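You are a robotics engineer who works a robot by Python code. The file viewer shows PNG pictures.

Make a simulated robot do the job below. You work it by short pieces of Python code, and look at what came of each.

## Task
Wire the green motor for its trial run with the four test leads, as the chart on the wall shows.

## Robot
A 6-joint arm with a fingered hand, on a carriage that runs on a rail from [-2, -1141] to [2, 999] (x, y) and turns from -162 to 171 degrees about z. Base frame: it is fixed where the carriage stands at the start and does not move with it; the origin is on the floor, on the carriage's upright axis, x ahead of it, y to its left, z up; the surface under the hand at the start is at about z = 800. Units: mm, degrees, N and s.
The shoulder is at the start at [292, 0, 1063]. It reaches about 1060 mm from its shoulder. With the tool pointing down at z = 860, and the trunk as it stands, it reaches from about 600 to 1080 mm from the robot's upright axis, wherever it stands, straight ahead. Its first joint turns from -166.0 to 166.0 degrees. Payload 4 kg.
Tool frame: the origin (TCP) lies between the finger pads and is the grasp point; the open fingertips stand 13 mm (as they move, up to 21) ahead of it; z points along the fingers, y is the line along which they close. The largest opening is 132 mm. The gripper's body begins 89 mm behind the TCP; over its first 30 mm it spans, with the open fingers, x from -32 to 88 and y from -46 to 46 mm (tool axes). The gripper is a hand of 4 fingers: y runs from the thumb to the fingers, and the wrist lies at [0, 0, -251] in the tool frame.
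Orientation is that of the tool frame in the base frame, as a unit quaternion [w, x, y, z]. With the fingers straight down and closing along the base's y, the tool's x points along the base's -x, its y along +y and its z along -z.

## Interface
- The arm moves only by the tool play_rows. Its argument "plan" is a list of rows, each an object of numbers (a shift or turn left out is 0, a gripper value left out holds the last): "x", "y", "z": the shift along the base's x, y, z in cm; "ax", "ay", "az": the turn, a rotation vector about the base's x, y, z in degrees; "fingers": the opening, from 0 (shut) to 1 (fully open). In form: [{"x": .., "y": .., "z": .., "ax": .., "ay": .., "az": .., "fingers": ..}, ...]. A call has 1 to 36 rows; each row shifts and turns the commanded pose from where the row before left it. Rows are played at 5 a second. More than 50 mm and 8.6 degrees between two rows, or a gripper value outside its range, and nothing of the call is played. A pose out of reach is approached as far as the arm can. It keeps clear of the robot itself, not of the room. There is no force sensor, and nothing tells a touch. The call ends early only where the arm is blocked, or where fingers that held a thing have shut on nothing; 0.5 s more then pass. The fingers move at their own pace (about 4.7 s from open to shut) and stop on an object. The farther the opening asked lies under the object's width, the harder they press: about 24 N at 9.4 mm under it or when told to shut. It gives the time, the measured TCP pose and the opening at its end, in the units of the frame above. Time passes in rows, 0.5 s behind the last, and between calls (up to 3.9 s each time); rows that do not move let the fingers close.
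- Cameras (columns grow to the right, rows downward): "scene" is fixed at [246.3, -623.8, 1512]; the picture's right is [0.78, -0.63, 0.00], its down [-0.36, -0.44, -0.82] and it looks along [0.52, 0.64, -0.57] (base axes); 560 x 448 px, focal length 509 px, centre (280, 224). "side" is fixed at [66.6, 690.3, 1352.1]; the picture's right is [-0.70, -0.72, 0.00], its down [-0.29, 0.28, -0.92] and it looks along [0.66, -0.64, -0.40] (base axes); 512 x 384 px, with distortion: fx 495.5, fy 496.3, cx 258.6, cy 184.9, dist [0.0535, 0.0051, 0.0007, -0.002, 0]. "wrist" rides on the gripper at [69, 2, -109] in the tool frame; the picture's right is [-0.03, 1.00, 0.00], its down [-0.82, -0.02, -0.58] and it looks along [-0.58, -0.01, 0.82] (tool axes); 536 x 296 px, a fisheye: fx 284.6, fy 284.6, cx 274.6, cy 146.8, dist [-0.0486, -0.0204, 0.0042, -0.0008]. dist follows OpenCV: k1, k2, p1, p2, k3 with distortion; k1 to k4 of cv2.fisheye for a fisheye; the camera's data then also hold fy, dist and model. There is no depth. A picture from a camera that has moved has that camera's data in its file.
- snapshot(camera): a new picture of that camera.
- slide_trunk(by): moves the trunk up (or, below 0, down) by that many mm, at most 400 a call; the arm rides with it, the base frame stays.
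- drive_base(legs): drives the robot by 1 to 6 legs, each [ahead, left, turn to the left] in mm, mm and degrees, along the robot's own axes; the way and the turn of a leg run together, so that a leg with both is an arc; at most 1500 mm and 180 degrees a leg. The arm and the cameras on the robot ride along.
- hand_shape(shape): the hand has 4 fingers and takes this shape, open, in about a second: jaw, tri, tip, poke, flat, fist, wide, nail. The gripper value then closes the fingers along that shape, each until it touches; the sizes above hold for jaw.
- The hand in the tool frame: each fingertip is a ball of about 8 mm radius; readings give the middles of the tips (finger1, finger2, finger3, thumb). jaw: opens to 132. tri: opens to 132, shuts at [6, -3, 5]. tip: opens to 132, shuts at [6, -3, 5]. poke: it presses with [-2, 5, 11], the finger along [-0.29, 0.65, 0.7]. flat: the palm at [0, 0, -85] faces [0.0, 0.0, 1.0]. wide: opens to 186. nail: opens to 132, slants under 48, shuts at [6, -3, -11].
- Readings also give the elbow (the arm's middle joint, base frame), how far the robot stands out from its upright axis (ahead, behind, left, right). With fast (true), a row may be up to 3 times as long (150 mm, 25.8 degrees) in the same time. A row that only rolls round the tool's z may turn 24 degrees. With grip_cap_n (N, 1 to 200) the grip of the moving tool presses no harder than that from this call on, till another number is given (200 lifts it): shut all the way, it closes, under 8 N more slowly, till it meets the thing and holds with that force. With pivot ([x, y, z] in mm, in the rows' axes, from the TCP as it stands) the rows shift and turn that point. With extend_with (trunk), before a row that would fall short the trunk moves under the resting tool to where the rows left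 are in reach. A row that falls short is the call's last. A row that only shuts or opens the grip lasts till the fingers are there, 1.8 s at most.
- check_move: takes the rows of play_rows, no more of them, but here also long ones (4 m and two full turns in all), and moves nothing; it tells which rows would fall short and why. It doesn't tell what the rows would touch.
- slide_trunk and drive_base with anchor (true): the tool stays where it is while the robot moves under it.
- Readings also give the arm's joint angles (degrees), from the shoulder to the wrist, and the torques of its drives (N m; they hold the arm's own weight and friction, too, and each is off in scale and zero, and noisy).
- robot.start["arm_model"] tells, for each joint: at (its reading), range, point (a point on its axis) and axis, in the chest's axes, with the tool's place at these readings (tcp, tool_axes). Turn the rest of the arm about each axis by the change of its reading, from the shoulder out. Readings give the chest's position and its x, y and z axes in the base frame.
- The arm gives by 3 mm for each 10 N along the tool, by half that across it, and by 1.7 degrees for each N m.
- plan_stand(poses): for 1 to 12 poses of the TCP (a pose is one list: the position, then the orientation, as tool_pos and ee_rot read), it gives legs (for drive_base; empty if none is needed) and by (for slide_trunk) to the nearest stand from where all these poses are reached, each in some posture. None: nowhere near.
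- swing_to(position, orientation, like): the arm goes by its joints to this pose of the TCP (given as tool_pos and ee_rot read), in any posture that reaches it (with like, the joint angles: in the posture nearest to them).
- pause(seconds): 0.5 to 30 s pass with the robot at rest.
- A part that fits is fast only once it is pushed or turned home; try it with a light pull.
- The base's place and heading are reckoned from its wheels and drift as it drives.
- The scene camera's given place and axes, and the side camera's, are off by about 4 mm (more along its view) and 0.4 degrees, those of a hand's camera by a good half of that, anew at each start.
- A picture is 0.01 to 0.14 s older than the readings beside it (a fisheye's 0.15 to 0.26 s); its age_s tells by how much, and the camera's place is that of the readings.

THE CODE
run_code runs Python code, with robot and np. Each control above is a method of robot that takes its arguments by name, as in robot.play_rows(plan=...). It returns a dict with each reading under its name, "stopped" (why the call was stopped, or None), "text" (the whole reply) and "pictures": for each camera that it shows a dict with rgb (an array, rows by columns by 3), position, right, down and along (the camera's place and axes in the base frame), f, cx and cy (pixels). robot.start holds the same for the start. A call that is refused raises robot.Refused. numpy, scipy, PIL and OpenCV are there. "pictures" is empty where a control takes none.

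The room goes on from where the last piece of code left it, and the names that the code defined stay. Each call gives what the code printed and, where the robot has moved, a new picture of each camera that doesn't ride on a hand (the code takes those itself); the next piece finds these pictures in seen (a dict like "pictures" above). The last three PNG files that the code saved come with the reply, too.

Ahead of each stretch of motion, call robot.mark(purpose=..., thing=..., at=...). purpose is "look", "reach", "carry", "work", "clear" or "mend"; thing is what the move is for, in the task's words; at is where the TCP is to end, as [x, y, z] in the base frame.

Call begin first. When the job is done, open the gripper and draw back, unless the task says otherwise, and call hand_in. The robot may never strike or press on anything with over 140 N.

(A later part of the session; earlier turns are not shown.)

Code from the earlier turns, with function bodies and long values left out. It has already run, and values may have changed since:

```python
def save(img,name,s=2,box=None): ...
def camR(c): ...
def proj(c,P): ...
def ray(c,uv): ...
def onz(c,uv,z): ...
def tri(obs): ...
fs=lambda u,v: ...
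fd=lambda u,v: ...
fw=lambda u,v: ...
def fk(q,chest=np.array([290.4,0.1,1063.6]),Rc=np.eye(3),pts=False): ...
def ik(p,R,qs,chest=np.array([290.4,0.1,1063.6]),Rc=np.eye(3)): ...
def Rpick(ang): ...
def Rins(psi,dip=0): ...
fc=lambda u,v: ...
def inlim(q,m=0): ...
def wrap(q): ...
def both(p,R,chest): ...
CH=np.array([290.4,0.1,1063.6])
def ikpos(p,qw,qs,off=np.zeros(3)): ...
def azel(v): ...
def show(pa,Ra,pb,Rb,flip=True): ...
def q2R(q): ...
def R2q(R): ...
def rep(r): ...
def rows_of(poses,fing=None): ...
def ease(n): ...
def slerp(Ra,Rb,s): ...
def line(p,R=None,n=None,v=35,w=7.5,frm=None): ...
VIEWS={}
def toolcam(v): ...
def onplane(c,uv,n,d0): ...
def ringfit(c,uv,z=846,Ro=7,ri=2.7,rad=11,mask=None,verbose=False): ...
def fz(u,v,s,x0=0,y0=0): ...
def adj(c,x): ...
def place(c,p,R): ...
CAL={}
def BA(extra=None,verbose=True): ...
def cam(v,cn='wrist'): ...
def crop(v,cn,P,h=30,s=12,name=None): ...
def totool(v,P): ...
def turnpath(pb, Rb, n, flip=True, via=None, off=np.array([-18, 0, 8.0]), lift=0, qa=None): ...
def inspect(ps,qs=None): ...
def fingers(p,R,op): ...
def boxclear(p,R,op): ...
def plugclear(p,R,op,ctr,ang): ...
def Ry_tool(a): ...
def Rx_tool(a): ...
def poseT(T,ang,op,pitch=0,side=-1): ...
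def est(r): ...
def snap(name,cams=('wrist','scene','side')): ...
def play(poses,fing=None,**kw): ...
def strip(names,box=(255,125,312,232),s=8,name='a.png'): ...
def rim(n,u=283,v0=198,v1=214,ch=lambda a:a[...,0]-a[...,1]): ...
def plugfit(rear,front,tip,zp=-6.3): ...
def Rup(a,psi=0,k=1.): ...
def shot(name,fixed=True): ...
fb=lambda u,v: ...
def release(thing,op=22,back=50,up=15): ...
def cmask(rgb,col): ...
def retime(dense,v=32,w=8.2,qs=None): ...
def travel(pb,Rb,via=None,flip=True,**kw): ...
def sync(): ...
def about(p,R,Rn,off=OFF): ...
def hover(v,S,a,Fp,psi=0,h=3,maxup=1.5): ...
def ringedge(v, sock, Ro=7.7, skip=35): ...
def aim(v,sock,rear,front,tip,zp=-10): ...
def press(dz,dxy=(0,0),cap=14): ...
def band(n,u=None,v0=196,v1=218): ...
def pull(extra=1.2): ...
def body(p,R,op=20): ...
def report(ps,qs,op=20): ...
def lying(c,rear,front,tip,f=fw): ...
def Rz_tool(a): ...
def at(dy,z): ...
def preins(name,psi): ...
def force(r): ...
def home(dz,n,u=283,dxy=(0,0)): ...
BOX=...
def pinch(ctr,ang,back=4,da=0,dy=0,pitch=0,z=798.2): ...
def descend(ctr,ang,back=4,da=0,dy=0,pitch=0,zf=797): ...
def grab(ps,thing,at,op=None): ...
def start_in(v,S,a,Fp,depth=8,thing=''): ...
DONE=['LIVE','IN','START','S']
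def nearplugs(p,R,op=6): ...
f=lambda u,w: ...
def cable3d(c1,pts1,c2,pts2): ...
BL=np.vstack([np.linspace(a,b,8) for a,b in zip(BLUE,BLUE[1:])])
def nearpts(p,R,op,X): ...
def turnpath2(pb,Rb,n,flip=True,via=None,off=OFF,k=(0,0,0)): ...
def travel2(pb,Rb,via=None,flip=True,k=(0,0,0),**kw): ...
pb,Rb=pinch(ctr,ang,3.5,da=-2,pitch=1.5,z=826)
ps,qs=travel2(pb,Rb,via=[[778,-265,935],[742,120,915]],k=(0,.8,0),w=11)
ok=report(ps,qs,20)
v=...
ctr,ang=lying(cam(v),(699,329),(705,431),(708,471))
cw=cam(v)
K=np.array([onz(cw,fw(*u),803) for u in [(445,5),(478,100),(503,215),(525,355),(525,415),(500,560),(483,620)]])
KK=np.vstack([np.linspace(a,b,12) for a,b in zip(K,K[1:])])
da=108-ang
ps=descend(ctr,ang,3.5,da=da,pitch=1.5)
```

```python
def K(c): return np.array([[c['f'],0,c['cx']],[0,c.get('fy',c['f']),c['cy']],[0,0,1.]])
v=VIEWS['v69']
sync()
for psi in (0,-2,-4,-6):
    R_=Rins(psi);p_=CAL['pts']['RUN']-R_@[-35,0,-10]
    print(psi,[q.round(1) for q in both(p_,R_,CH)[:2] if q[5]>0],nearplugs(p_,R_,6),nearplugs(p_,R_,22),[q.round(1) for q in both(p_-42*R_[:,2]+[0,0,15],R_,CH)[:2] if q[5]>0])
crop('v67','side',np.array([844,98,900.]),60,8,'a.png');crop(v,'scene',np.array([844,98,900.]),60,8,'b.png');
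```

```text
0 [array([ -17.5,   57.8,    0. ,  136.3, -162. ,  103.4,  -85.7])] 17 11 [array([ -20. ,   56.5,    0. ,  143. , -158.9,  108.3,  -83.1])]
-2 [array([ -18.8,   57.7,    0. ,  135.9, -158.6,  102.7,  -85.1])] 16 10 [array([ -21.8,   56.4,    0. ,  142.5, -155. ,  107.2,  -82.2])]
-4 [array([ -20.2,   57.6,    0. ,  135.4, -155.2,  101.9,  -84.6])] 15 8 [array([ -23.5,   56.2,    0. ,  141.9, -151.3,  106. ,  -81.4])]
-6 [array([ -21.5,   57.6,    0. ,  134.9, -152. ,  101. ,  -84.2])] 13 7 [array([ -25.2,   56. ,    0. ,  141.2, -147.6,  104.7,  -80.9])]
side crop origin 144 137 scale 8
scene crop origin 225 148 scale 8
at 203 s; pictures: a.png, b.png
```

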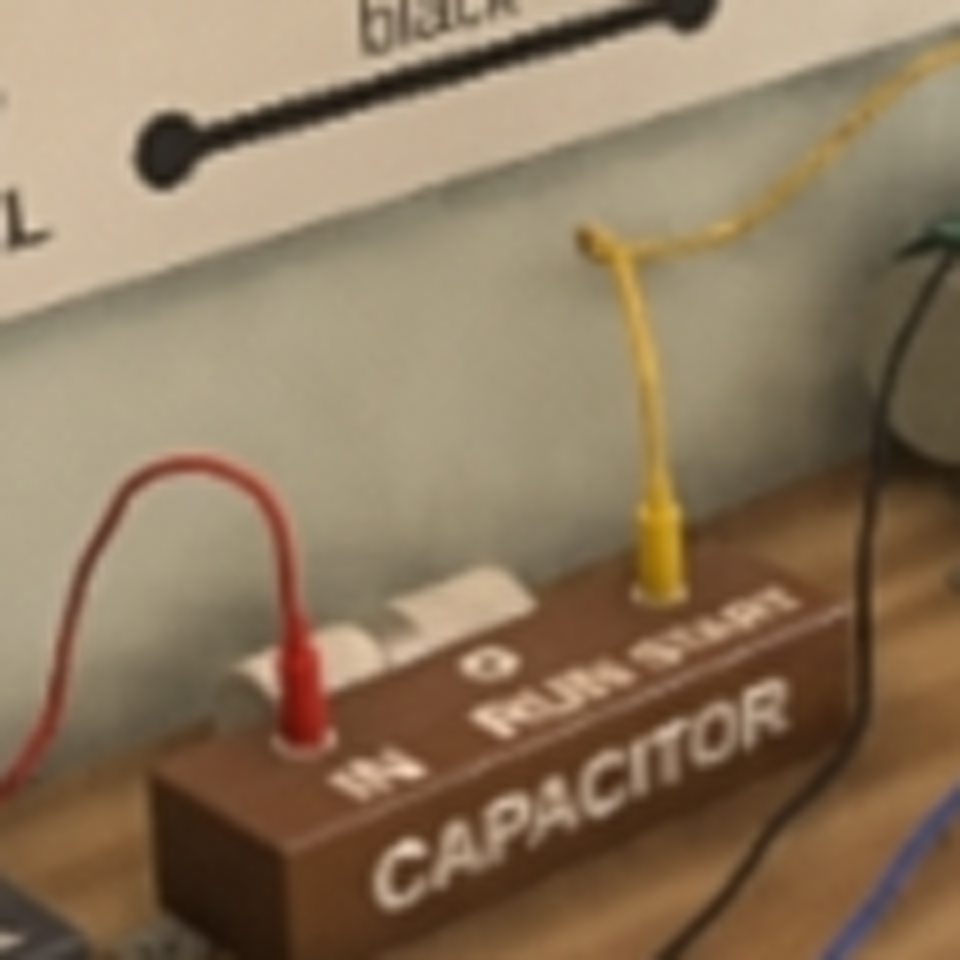

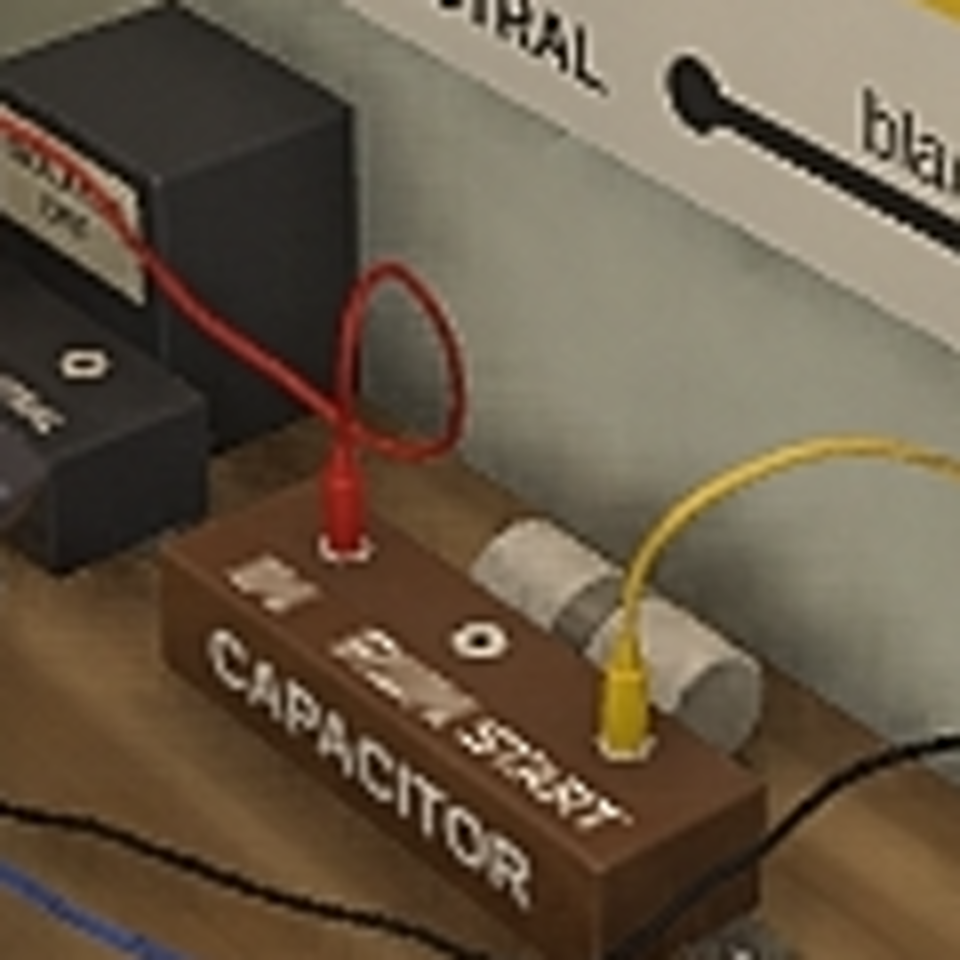

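```python
PSI=-3
pb,Rb=preins('RUN',PSI)
def tipz(p,R): 
    T=p+R@[-52,0,-10];return round(min(np.linalg.norm(T-np.clip(T,a_,b_)) for a_,b_ in BOX))
for via,k in [([[705,190,905],[790,105,915]],(0,0,0)),([[720,170,900],[795,100,915]],(0,0,0)),([[715,150,900],[790,100,910]],(0,-.3,0))]:
    ps,qs=travel2(pb,Rb,via=via,k=k,flip=True)
    print(len(ps),max(q[3] for q in qs).round(1),[nearplugs(*x,6) for x in ps],min(round(boxclear(*x,6)) for x in ps),[tipz(*x) for x in ps])
print(np.array(qs)[::2].round(0))
```

```text
19 140.5 [97, 93, 88, 76, 67, 80, 74, 67, 61, 55, 48, 42, 36, 29, 25, 23, 23, 24, 25] 43 [143, 141, 137, 131, 124, 116, 108, 100, 91, 81, 71, 59, 47, 35, 26, 23, 20, 19, 18]
19 140.4 [96, 90, 83, 73, 62, 69, 63, 56, 50, 44, 39, 34, 29, 25, 23, 22, 23, 24, 25] 43 [142, 138, 132, 123, 115, 107, 98, 90, 81, 72, 62, 52, 41, 32, 25, 23, 20, 19, 18]
19 140.6 [96, 91, 84, 77, 69, 66, 61, 56, 51, 45, 40, 35, 30, 27, 24, 23, 24, 25, 25] 43 [142, 139, 132, 123, 115, 107, 99, 91, 82, 72, 62, 52, 41, 31, 24, 21, 20, 18, 18]
[[ -27.   30.    0.  126.   -9.   25. -165.]
 [ -29.   29.    0.  125.  -23.   30. -158.]
 [ -32.   29.    0.  123.  -42.   38. -147.]
 [ -36.   30.    0.  123.  -58.   46. -138.]
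 [ -39.   34.    0.  126.  -76.   54. -129.]
 [ -40.   37.    0.  129.  -92.   63. -120.]
 [ -38.   42.    0.  134. -111.   74. -109.]
 [ -31.   46.    0.  139. -133.   87.  -97.]
 [ -23.   51.    0.  141. -151.   98.  -88.]
 [ -21.   52.    0.  140. -156.  102.  -85.]]
at 203 s; pictures: none, as the robot has not moved
```

```python
ps,qs=travel2(pb,Rb,via=[[708,180,903],[790,103,915]],flip=True)
if report(ps,qs,6):
    r=play(ps+[ps[-1]]*2); v=shot('v70')
```

```text
20 q3max 140.5 lim True every row is in reach
[(831, 741), (838, 746), (846, 752), (856, 759), (864, 764), (870, 769), (875, 773), (880, 777), (884, 780), (887, 785), (888, 790), (889, 795), (889, 801), (889, 806), (887, 814), (884, 821), (878, 828), (873, 832), (868, 835), (865, 836)]
t 207.8 stop None pos [838.   99.5 915.2] err [ 0.61  0.74 -0.21] rot err [ 0.08 -0.    0.  ] open 1.1
  tips [[17.5, 6.7, -10.7], [-19.0, 12.1, -11.0], [-18.3, -10.7, -10.6], [18.0, -7.4, -10.0]] 
  q [-20.8, 52.3, 0.0, 140.5, -155.7, 101.9, -84.6] tau [0.25, -23.45, 0.79, -2.49, 0.07, 1.13, 0.2] chest [291.3, 0.6, 1063.4]
  est [837.87  99.4  916.16] est-cmd [0.48 0.64 0.76] meas-fk [ 1.32  0.06 -1.41]
side crop origin 177 177 scale 12
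scene crop origin 250 186 scale 12
at 208 s; pictures: scene, side, w.png, b.png, a.png
```

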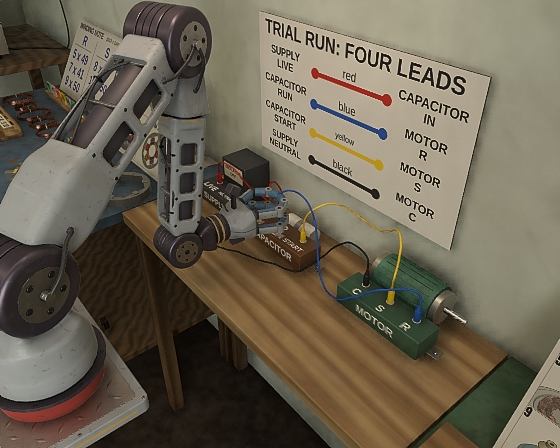

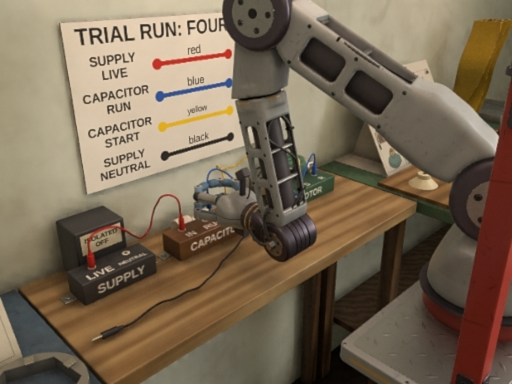

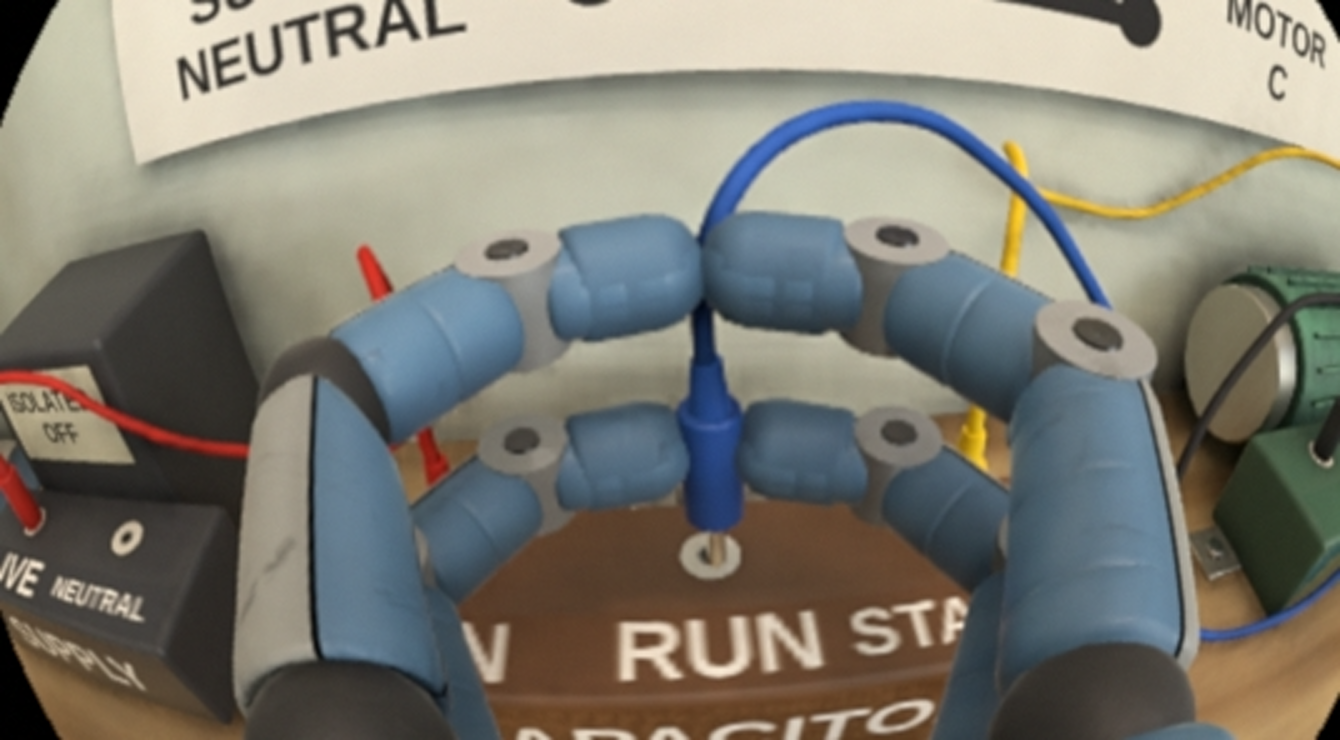

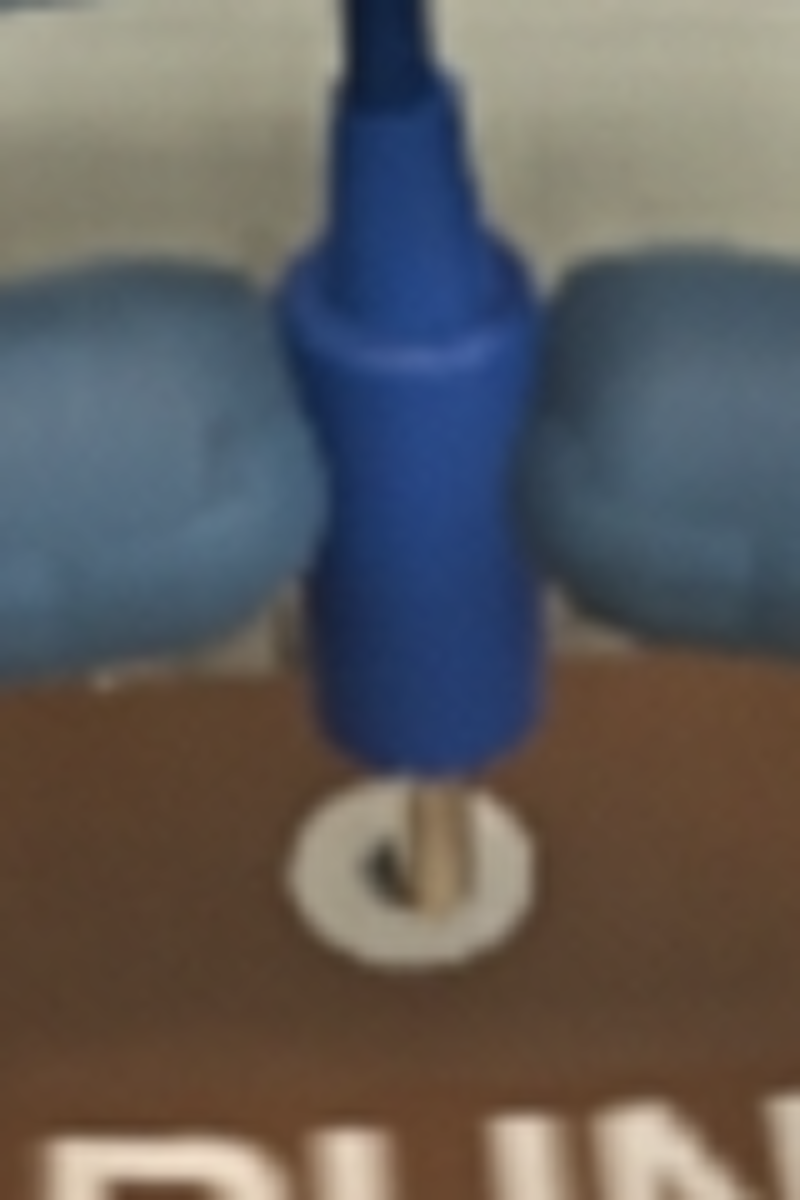

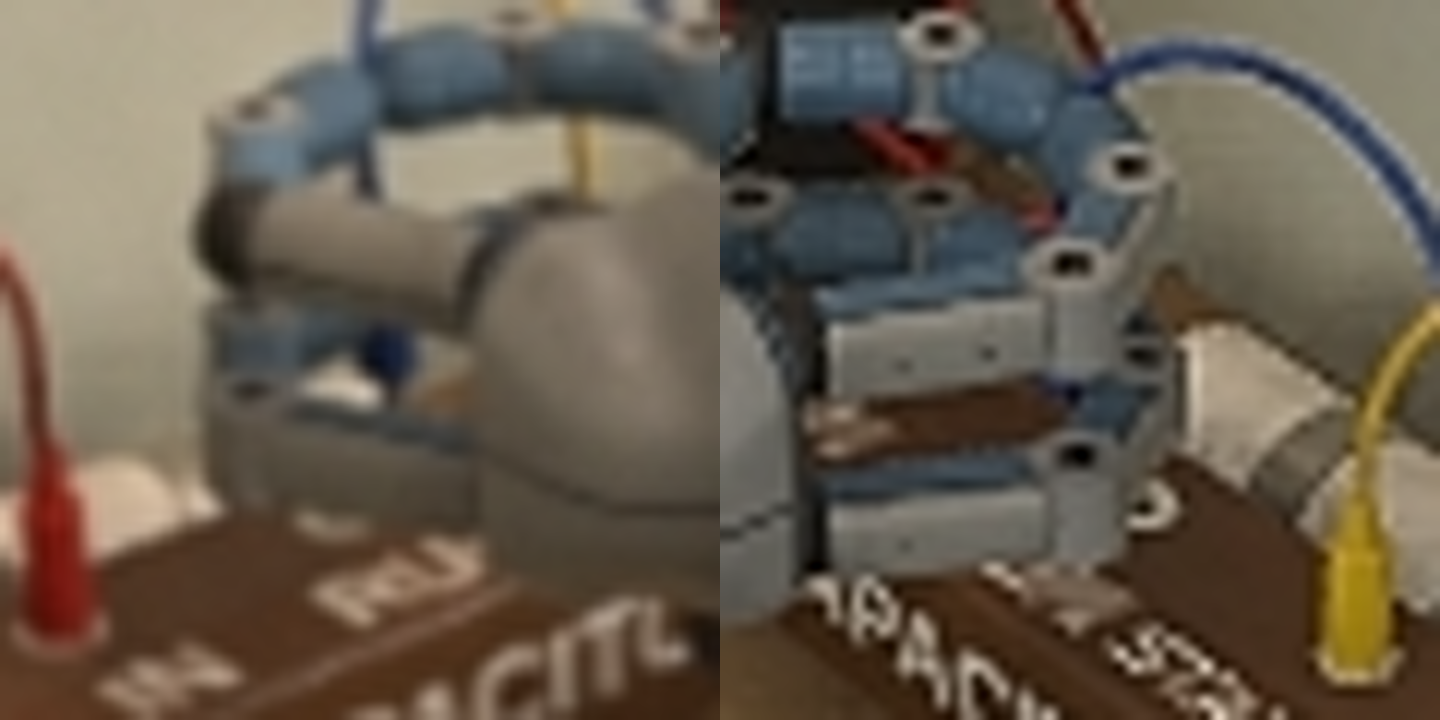

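```python
S,a,Fp=aim(v,(411,872),(410,357),(431,777),(439,922),-9.4); r=hover(v,S,a,Fp,psi=PSI,h=2); v=shot('v71',False)
```

```text
ring [844.72  98.47   7.69] n 37 sd 0.15 eye [844.46  98.58]
s,y,pitch,yaw [16.91  0.59 -2.19  2.  ] res [-0.    0.01  0.01 -0.02 -0.01  0.01] front [-34.89   1.18 -10.05] tip [-51.87   1.77 -10.7 ]
socket [844.72  98.47 846.4 ] tip [827.21  98.3  864.27] diff [ 17.51   0.16 -17.87] axis [-2.16 -1.76]
t 209.3 stop None pos [854.2  96.6 899.7] err [ 0.28 -1.22 -0.88] rot err [-0.02  0.01  0.08] open 1.1
  tips [[17.5, 6.7, -10.7], [-19.0, 12.1, -11.0], [-18.3, -10.7, -10.6], [18.0, -7.4, -10.0]] 
  q [-19.5, 55.8, 0.0, 136.8, -156.8, 103.1, -83.1] tau [0.24, -25.06, 0.39, -1.85, 0.1, 1.0, 0.16] chest [291.3, 0.6, 1063.4]
  est [853.98  96.79 899.81] est-cmd [ 0.07 -1.03 -0.77] meas-fk [ 1.46 -0.42  0.01]
at 209 s; pictures: scene, side, w.png, b.png
```

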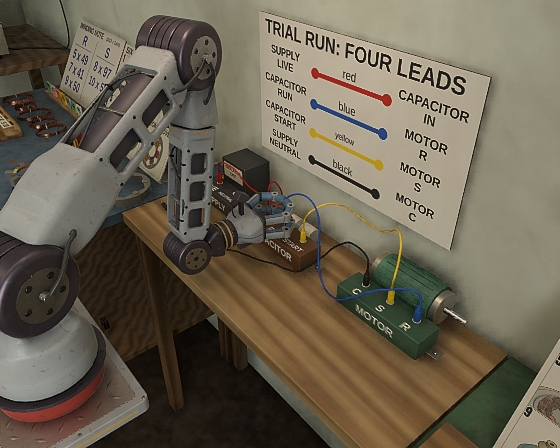

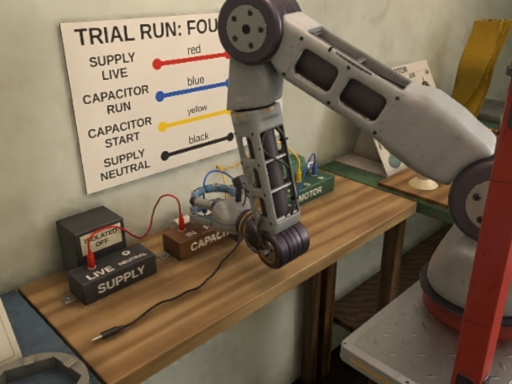

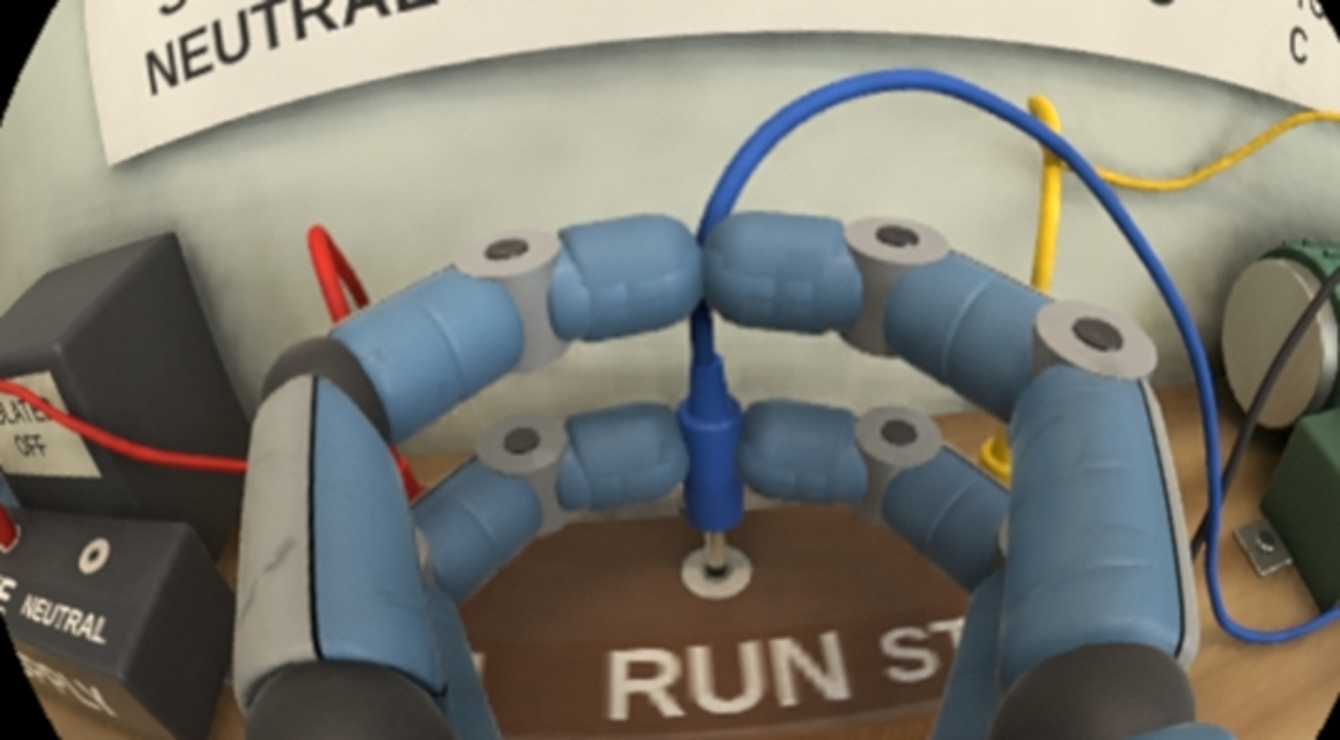

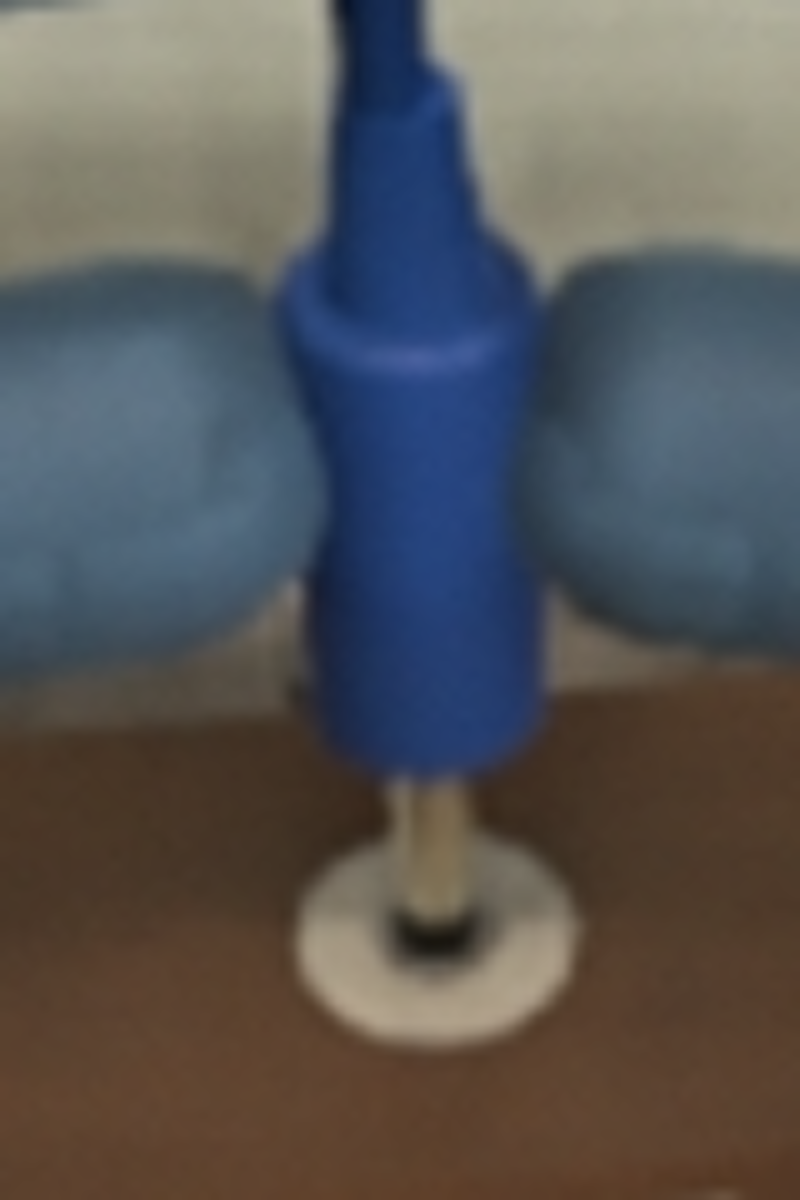

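```python
S,a,Fp=aim(v,(436,938),(410,357),(430,777),(437,924),-9.4)
ps=start_in(v,S,a,Fp,depth=7.5,thing='blue lead plug into CAPACITOR RUN')
r=play(ps+[ps[-1]]); v=snap('v72'); save(v['wrist']['rgb'],'b.png',10,(243,135,323,255)); print(force(r))
```

```text
ring [843.92  97.52   7.58] n 37 sd 0.07 eye [843.62  97.56]
s,y,pitch,yaw [16.93  0.57 -2.35  1.86] res [ 0.   -0.02 -0.01  0.06  0.01 -0.04] front [-34.91   1.12 -10.09] tip [-51.89   1.67 -10.79]
socket [843.92  97.52 846.4 ] tip [844.57  97.41 847.64] diff [-0.65  0.11 -1.24] axis [-0.85  0.16]
lean [-0.5   0.09 -0.  ]
t 210.7 stop None pos [852.6  96.6 892.9] err [-0.34 -0.38  1.82] rot err [0.06 0.01 0.  ] open 1.0
  tips [[17.5, 6.7, -10.7], [-19.0, 12.1, -11.0], [-18.3, -10.7, -10.6], [18.0, -7.4, -10.0]] 
  q [-19.5, 57.0, 0.0, 136.4, -156.8, 103.8, -82.7] tau [-0.27, -24.21, 0.32, -1.52, 0.25, 0.69, 0.19] chest [291.2, 0.6, 1063.5]
  est [852.77  96.77 892.65] est-cmd [-0.16 -0.21  1.57] meas-fk [ 0.81 -0.39  0.62]
2.2
at 211 s; pictures: scene, side, b.png
```

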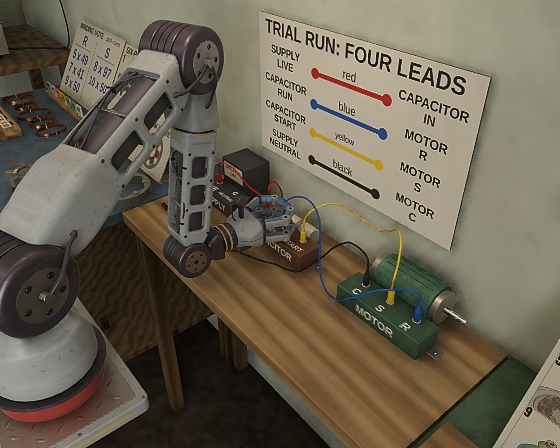

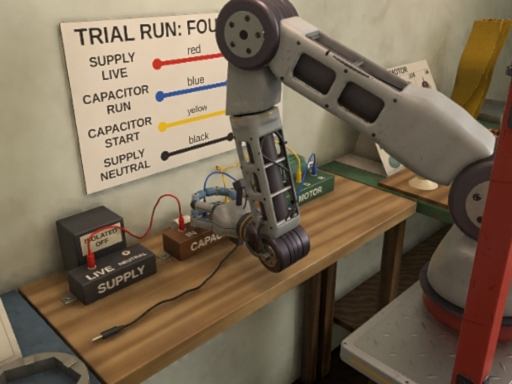

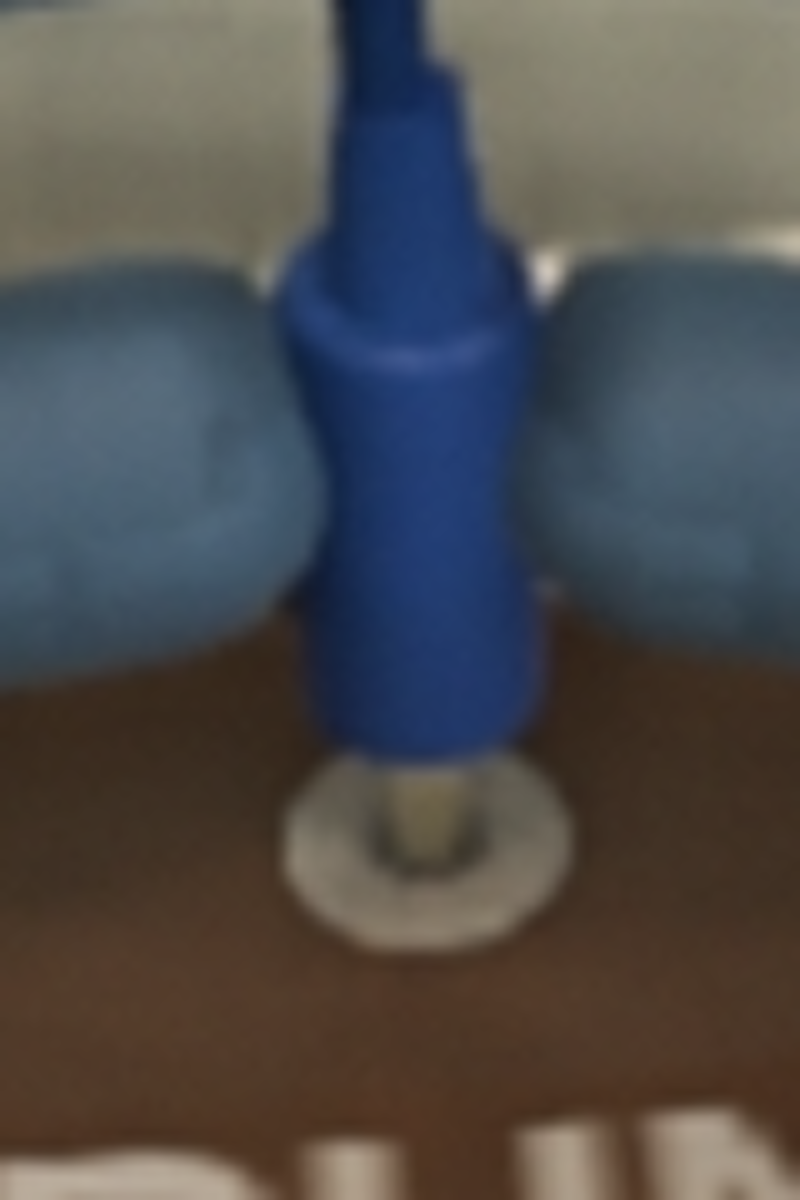

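```python
home(16.8,'v73',u=285,dxy=(0.4,0))
```

```text
t 212.8 stop None pos [853.3  98.1 878.2] err [-0.04  1.12  3.92] rot err [-0.02 -0.15  0.08] open 0.0
  tips [[18.3, 6.1, -10.9], [-17.3, 11.0, -11.0], [-18.3, -10.7, -10.6], [18.3, -6.7, -10.9]] 
  q [-19.5, 59.2, 0.0, 135.1, -156.6, 104.8, -82.4] tau [-0.49, -16.85, 0.39, -0.02, -0.48, -2.44, 0.22] chest [291.1, 1.0, 1063.6]
  est [853.83  97.42 878.95] est-cmd [0.49 0.44 4.67] meas-fk [ 0.22  1.03 -1.05]
press N 14.7 band (np.float64(3.34), np.float64(213.4))
t 213.9 stop None pos [853.9  97.4 880.3] err [ 0.56  0.42 -0.78] rot err [-0.02  0.01 -0.08] open 0.0
  tips [[18.3, 6.1, -10.9], [-17.3, 11.0, -11.0], [-18.3, -10.7, -10.6], [18.3, -6.7, -10.9]] 
  q [-19.5, 58.8, 0.0, 135.4, -156.7, 104.6, -82.4] tau [0.51, -25.52, 0.2, -2.46, 0.41, 1.5, 0.22] chest [291.6, 1.1, 1063.4]
  est [853.73  97.22 881.03] est-cmd [ 0.39  0.23 -0.05] meas-fk [ 1.38  0.21 -1.02]
pull N -1.0 band (np.float64(3.46), np.float64(214.86))
at 214 s; pictures: scene, side, a.png
```

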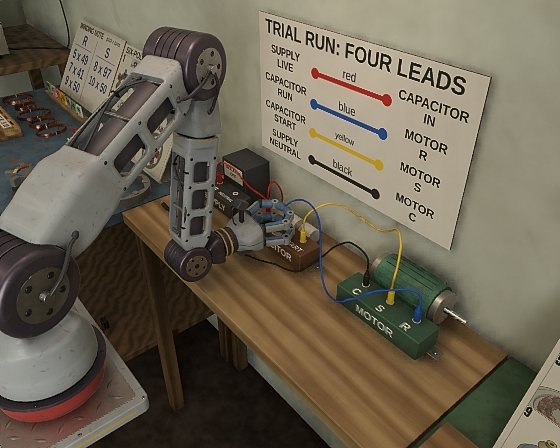

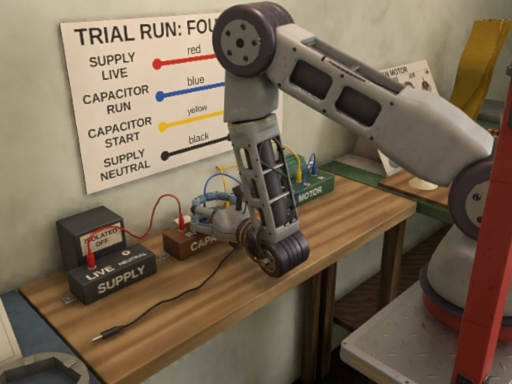

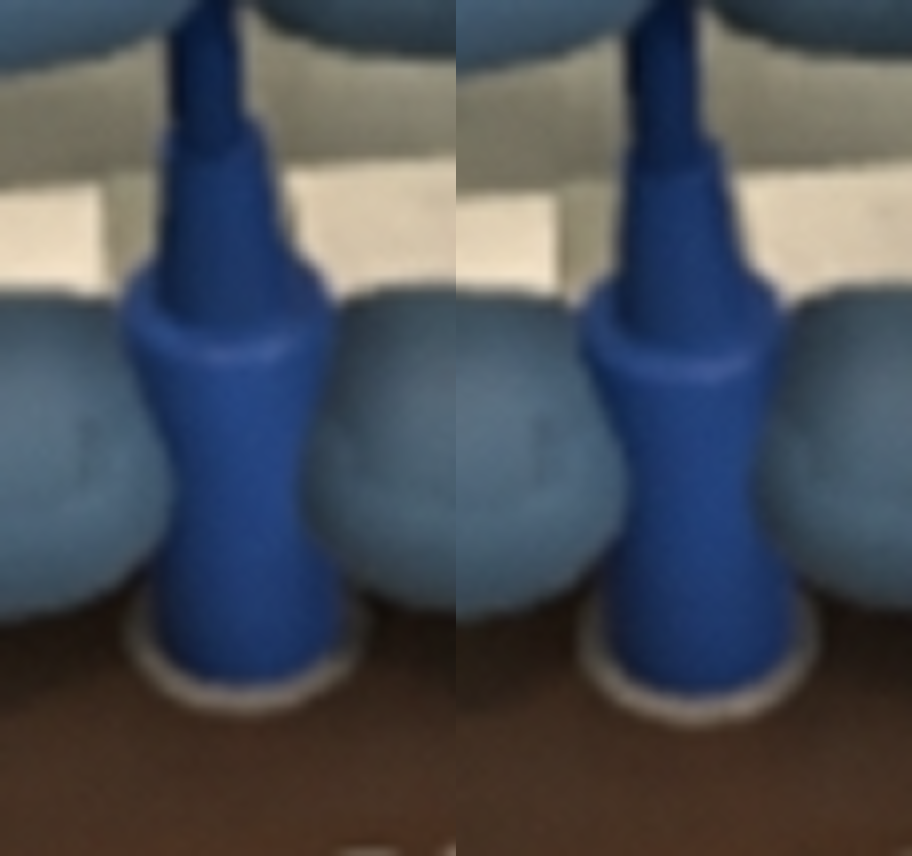

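```python
release('blue lead plug in CAPACITOR RUN',op=20,back=42); DONE.append('RUN')
v=snap('v74'); save(v['wrist']['rgb'],'w.png',2.5)
crop(v,'side',np.array([707,410,807.]),30,14,'a.png');crop(v,'scene',np.array([707,410,807.]),30,14,'b.png');
```

```text
t 216.5 stop None pos [810.6  98.9 896.7] err [-0.8  -0.3   1.62] rot err [-0.02  0.09  0.08] open 20.5
  tips [[18.2, 17.6, -10.6], [-18.2, 18.1, -11.8], [-17.0, -18.1, -10.1], [18.1, -18.3, -11.8]] 
  q [-22.7, 57.4, 0.0, 142.0, -152.7, 108.9, -79.2] tau [-0.33, -23.74, 0.35, -1.08, 0.32, 1.05, 0.21] chest [291.5, 1.1, 1063.5]
  est [811.2   99.22 896.99] est-cmd [-0.2   0.02  1.91] meas-fk [ 0.11 -0.63 -0.29]
side crop origin 78 302 scale 14
scene crop origin 135 175 scale 14
at 217 s; pictures: scene, side, w.png, a.png, b.png
```

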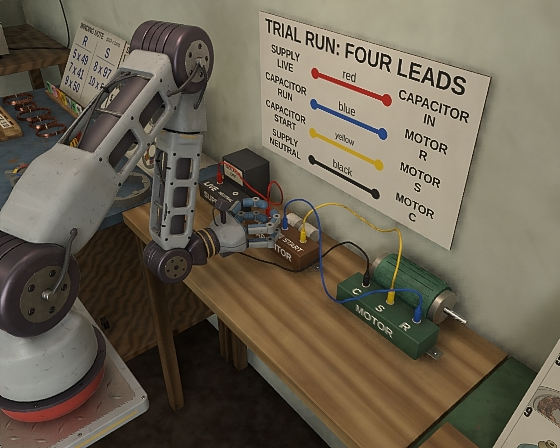

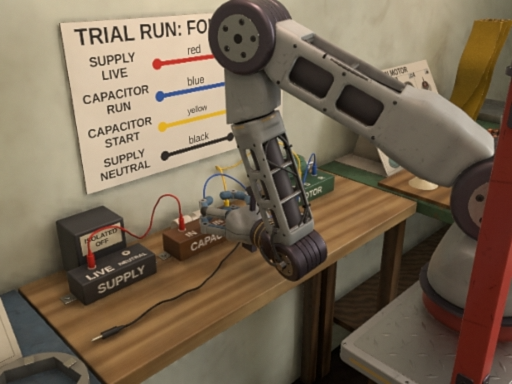

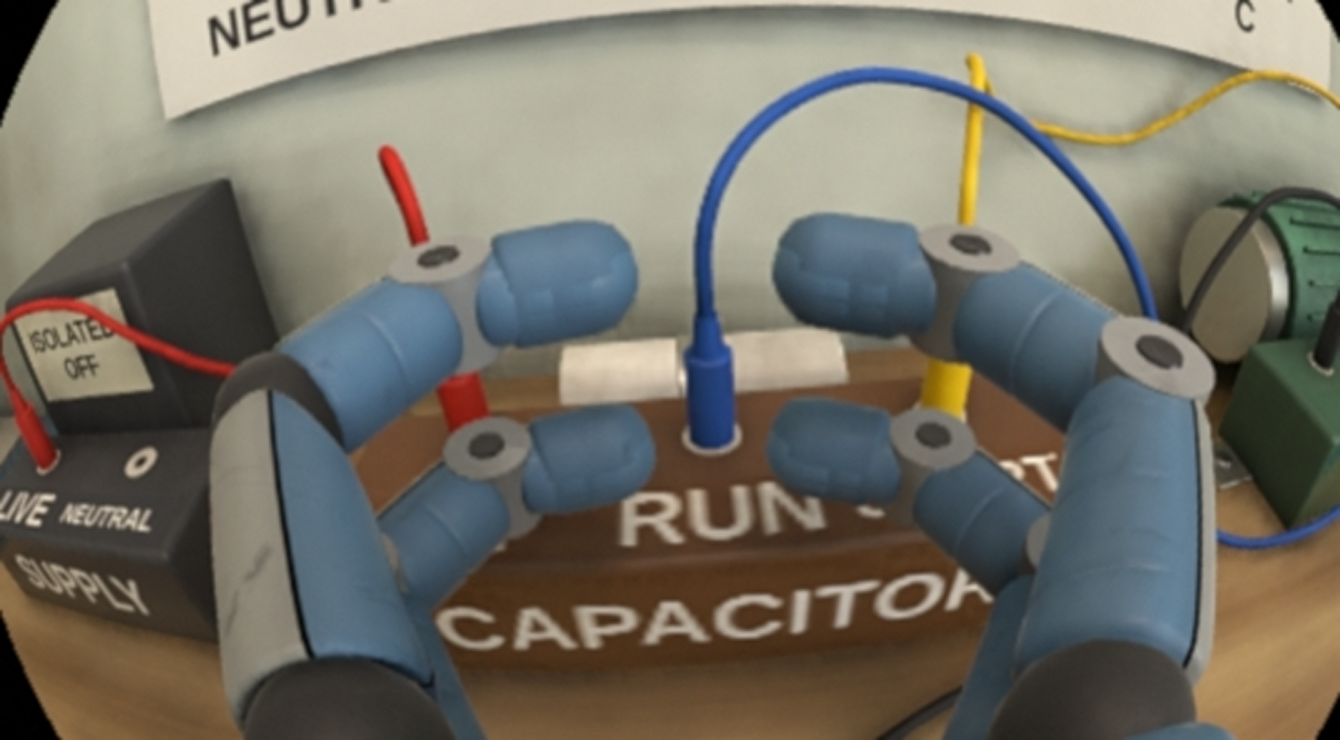

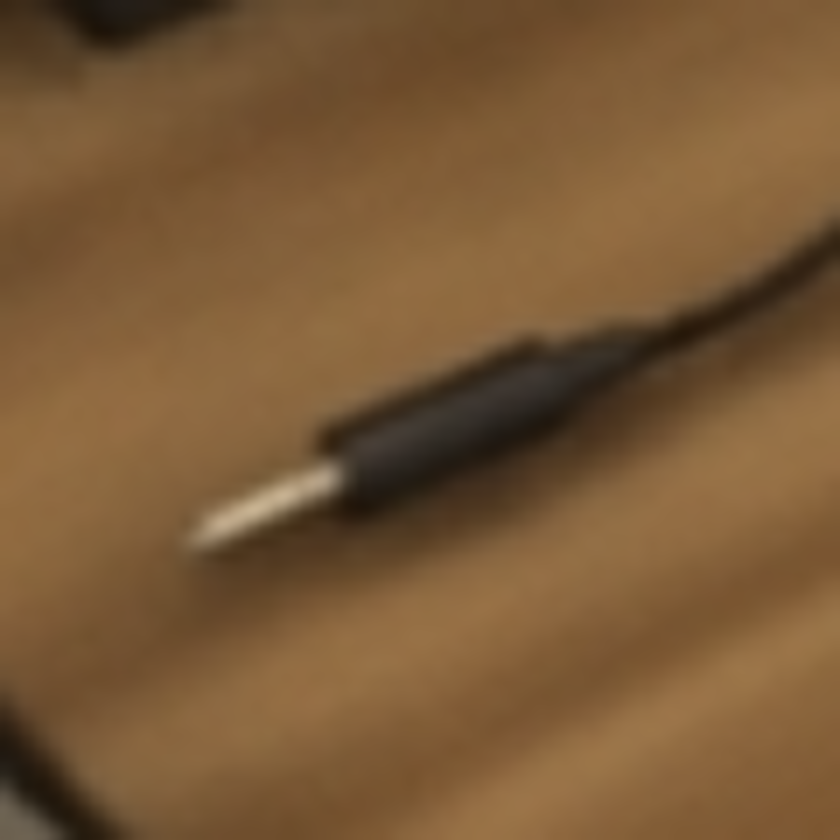

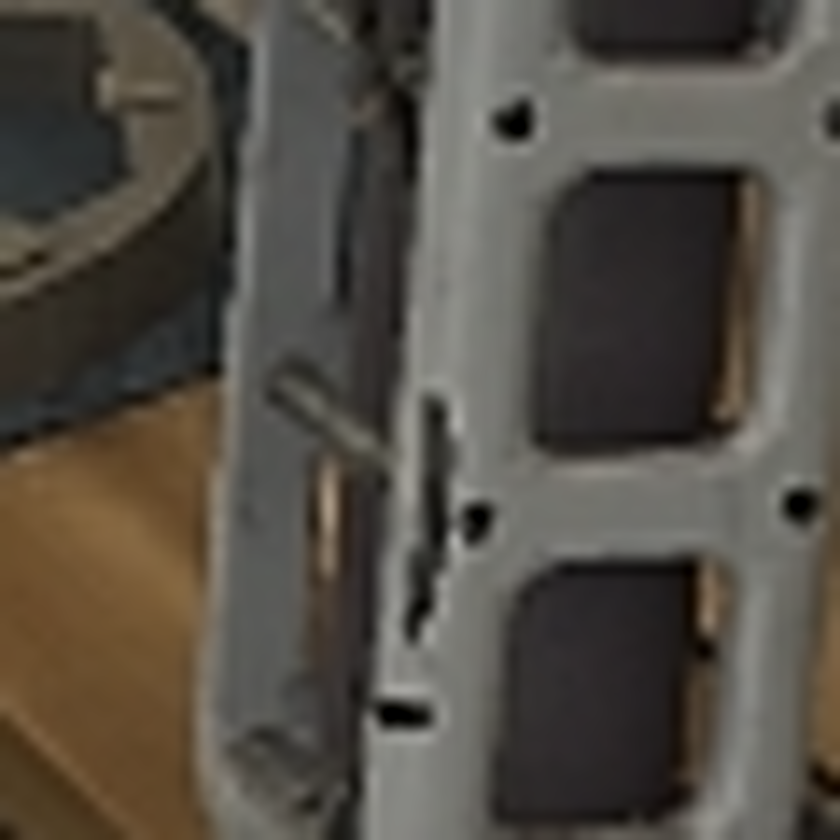

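```python
cs=cam(v,'side');cw=cam(v)
f_=lambda u,w:fz(u,w,14,78,302)
A_=onz(cs,f_(555,378),807.3);B_=onz(cs,f_(340,475),807.3);T_=onz(cs,f_(190,545),807.3)
print(A_,B_,T_,np.linalg.norm(B_-A_),np.linalg.norm(T_-B_))
ctr=(A_+B_)/2;d_=T_-A_;ang=np.degrees(np.arctan2(d_[1],d_[0]));print(ctr,ang)
crop(v,'side',np.array([844,280,880.]),60,8,'a.png');crop('v69','scene',np.array([844,280,880.]),45,10,'b.png')
sync();pb,Rb=pinch(ctr,ang,3.5,z=826)
for via,k in [([[780,105,915],[715,340,910]],(0,0,0)),([[775,110,915],[712,350,905]],(0,.4,0)),([[770,110,910],[712,350,900]],(0.3,.5,0))]:
    ps,qs=travel2(pb,Rb,via=via,k=k,w=11)
    print(len(ps),max(q[3] for q in qs).round(1),[nearplugs(*x,20) for x in ps],min(round(boxclear(*x,20)) for x in ps),all(inlim(q,1) for q in qs))
print(np.array(qs)[::2].round(0))
```

```text
[703.03 395.91 807.3 ] [705.54 421.56 807.3 ] [706.88 439.03 807.3 ] 25.777568237958008 17.51798984211196
[704.28 408.74 807.3 ] 84.90034956328782
side crop origin 70 175 scale 8
scene crop origin 192 138 scale 10
16 141.8 [34, 39, 40, 46, 61, 78, 92, 81, 74, 70, 67, 66, 68, 71, 73, 75] 27 True
16 142.1 [34, 38, 40, 46, 59, 75, 92, 84, 77, 73, 69, 68, 69, 72, 74, 75] 27 True
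16 141.9 [34, 39, 40, 43, 50, 60, 73, 87, 81, 72, 67, 67, 71, 72, 74, 75] 27 True
[[ -25.   56.    0.  142. -149.  107.  -80.]
 [ -36.   52.    0.  139. -127.   95.  -86.]
 [ -46.   47.    0.  127.  -96.   79.  -95.]
 [ -49.   42.    0.  118.  -75.   68. -102.]
 [ -49.   38.    0.  111.  -55.   59. -109.]
 [ -47.   37.    0.  106.  -37.   51. -116.]
 [ -45.   38.    0.  103.  -15.   42. -125.]
 [ -43.   41.    0.  102.   -2.   37. -131.]]
at 217 s; pictures: a.png, b.png
```

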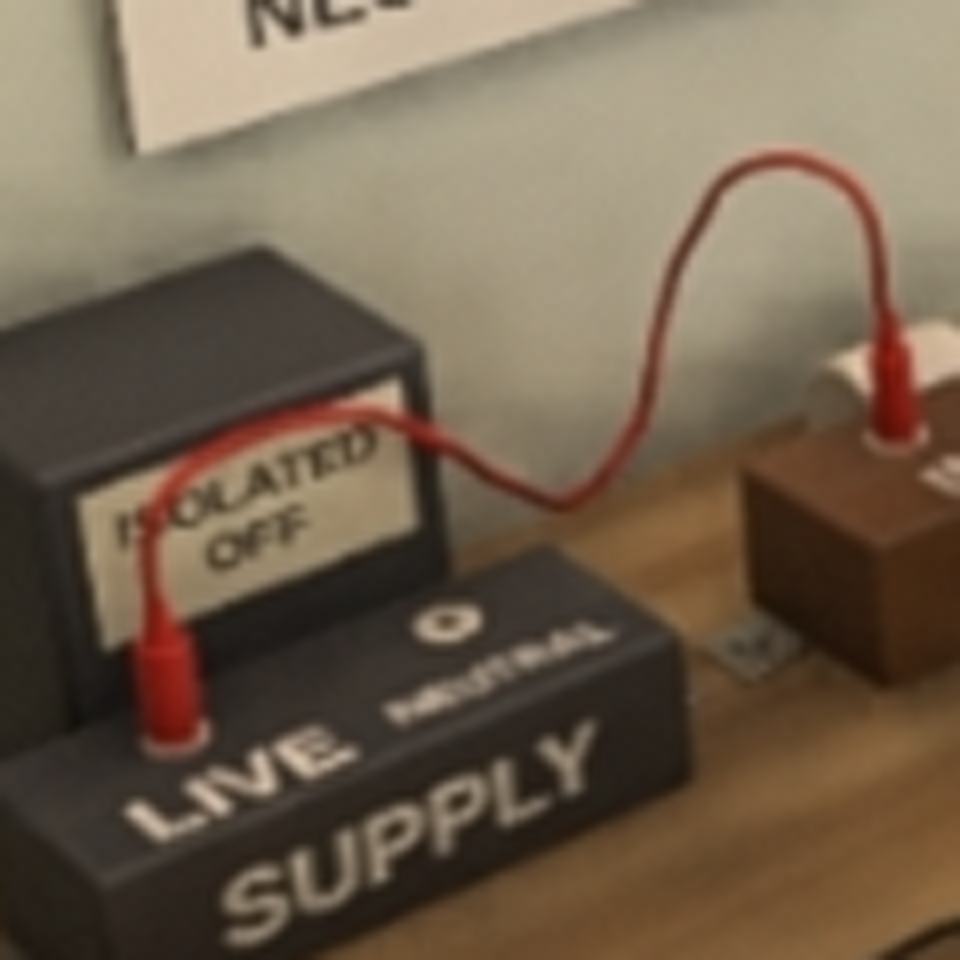

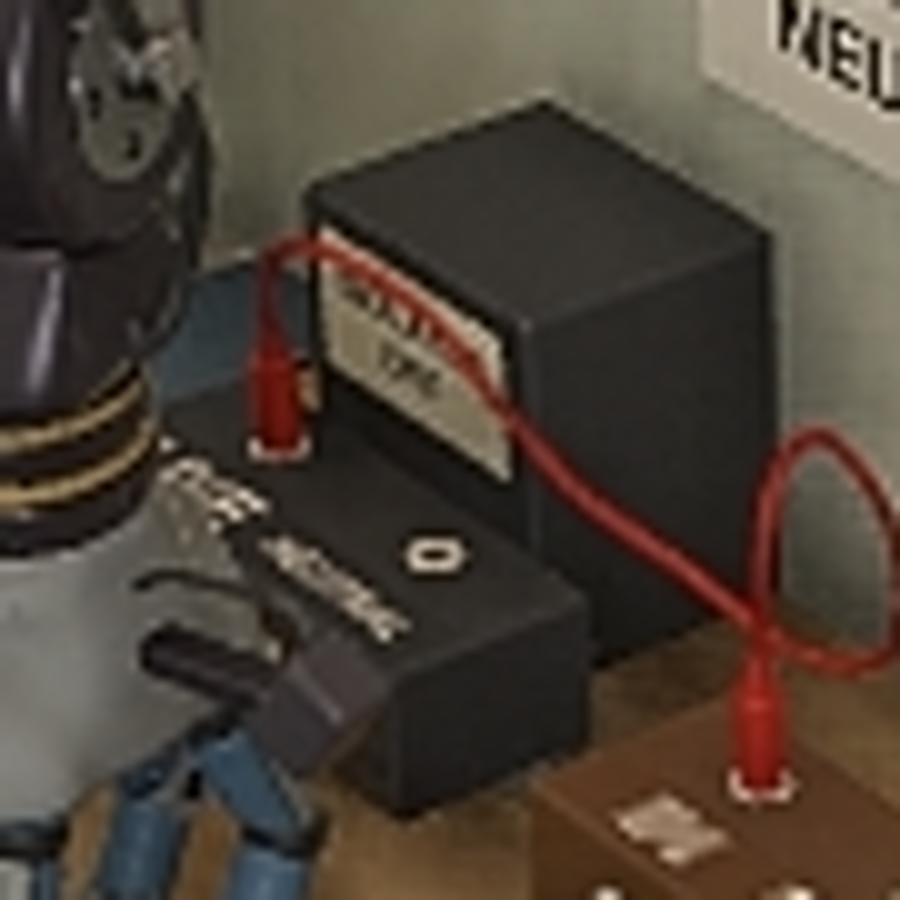

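```python
p1_=[fz(*u,8,70,175) for u in [(150,560),(165,490),(220,445),(280,420),(340,412),(390,422),(440,442),(500,475),(560,503),(620,455)]]
p2_=[fz(*u,10,192,138) for u in [(268,330),(268,270),(290,246),(325,248),(380,280),(440,330),(500,405),(570,490),(660,555),(750,620),(810,660),(860,668),(895,630)]]
RED=cable3d(cs,p1_,cam('v69','scene'),p2_);print(RED.round(1))
p3_=[fw(*u) for u in [(12,390),(0,345),(15,315),(50,302),(90,315),(140,340),(190,362),(232,372)]]
print(cable3d(cs,p1_[:8],cw,p3_).round(1))
ps,qs=travel2(pb,Rb,via=[[778,110,912],[712,345,905]],k=(0,.3,0),w=11)
if report(ps,qs,20):
    robot.mark(purpose='reach',thing='black lead, free plug',at=[float(x) for x in pinch(ctr,ang,3.5)[0]])
    r=play(ps+[ps[-1]]*2,17/132,fast=True); v=snap('v75'); save(v['wrist']['rgb'],'w.png',2.5); save(v['wrist']['rgb'],'b.png',10,(243,95,323,200))
```

```text
[[889.1 343.2 866.5   0.1]
 [864.3 347.8 897.    0.1]
 [849.4 340.1 911.4   0.1]
 [848.4 325.7 912.7   0.1]
 [823.4 323.2 923.3   0.1]
 [857.  294.7 897.1   0.1]
 [862.2 280.  884.1   0.2]
 [873.9 259.  862.1   0.2]
 [920.5 217.5 819.    0.1]
 [886.  218.1 847.2   0.2]]
[[845.3 361.8 892.1   0.1]
 [890.4 336.5 882.2   0.3]
 [868.9 331.3 900.6   0.1]
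 [856.5 321.9 908.2   0.6]
 [842.6 313.8 912.5   0.3]
 [825.2 310.7 915.3   0.3]
 [860.6 280.8 885.    0.2]
 [872.3 259.9 863.1   0.3]]
16 q3max 142.0 lim True every row is in reach
[(846, 809), (855, 807), (867, 802), (878, 794), (889, 790), (889, 786), (886, 783), (883, 780), (879, 777), (874, 776), (867, 775), (859, 773), (848, 770), (839, 768), (832, 768), (828, 768)]
t 220.2 stop None pos [703.5 386.9 825. ] err [ 1.13 -0.42 -1.  ] rot err [-0.08  0.08 -0.17] open 16.4
  tips [[18.3, 16.5, -11.2], [-18.1, 15.6, -10.7], [-17.9, -17.0, -10.8], [17.3, -17.6, -10.2]] 
  q [-43.2, 41.4, 0.0, 102.3, 0.0, 36.4, -131.6] tau [0.29, -27.35, 0.5, -7.59, 0.08, -0.17, 0.12] chest [291.6, 1.1, 1063.5]
  est [703.4  386.78 824.82] est-cmd [ 1.03 -0.54 -1.18] meas-fk [1.26 0.1  0.5 ]
at 220 s; pictures: scene, side, w.png, b.png
```

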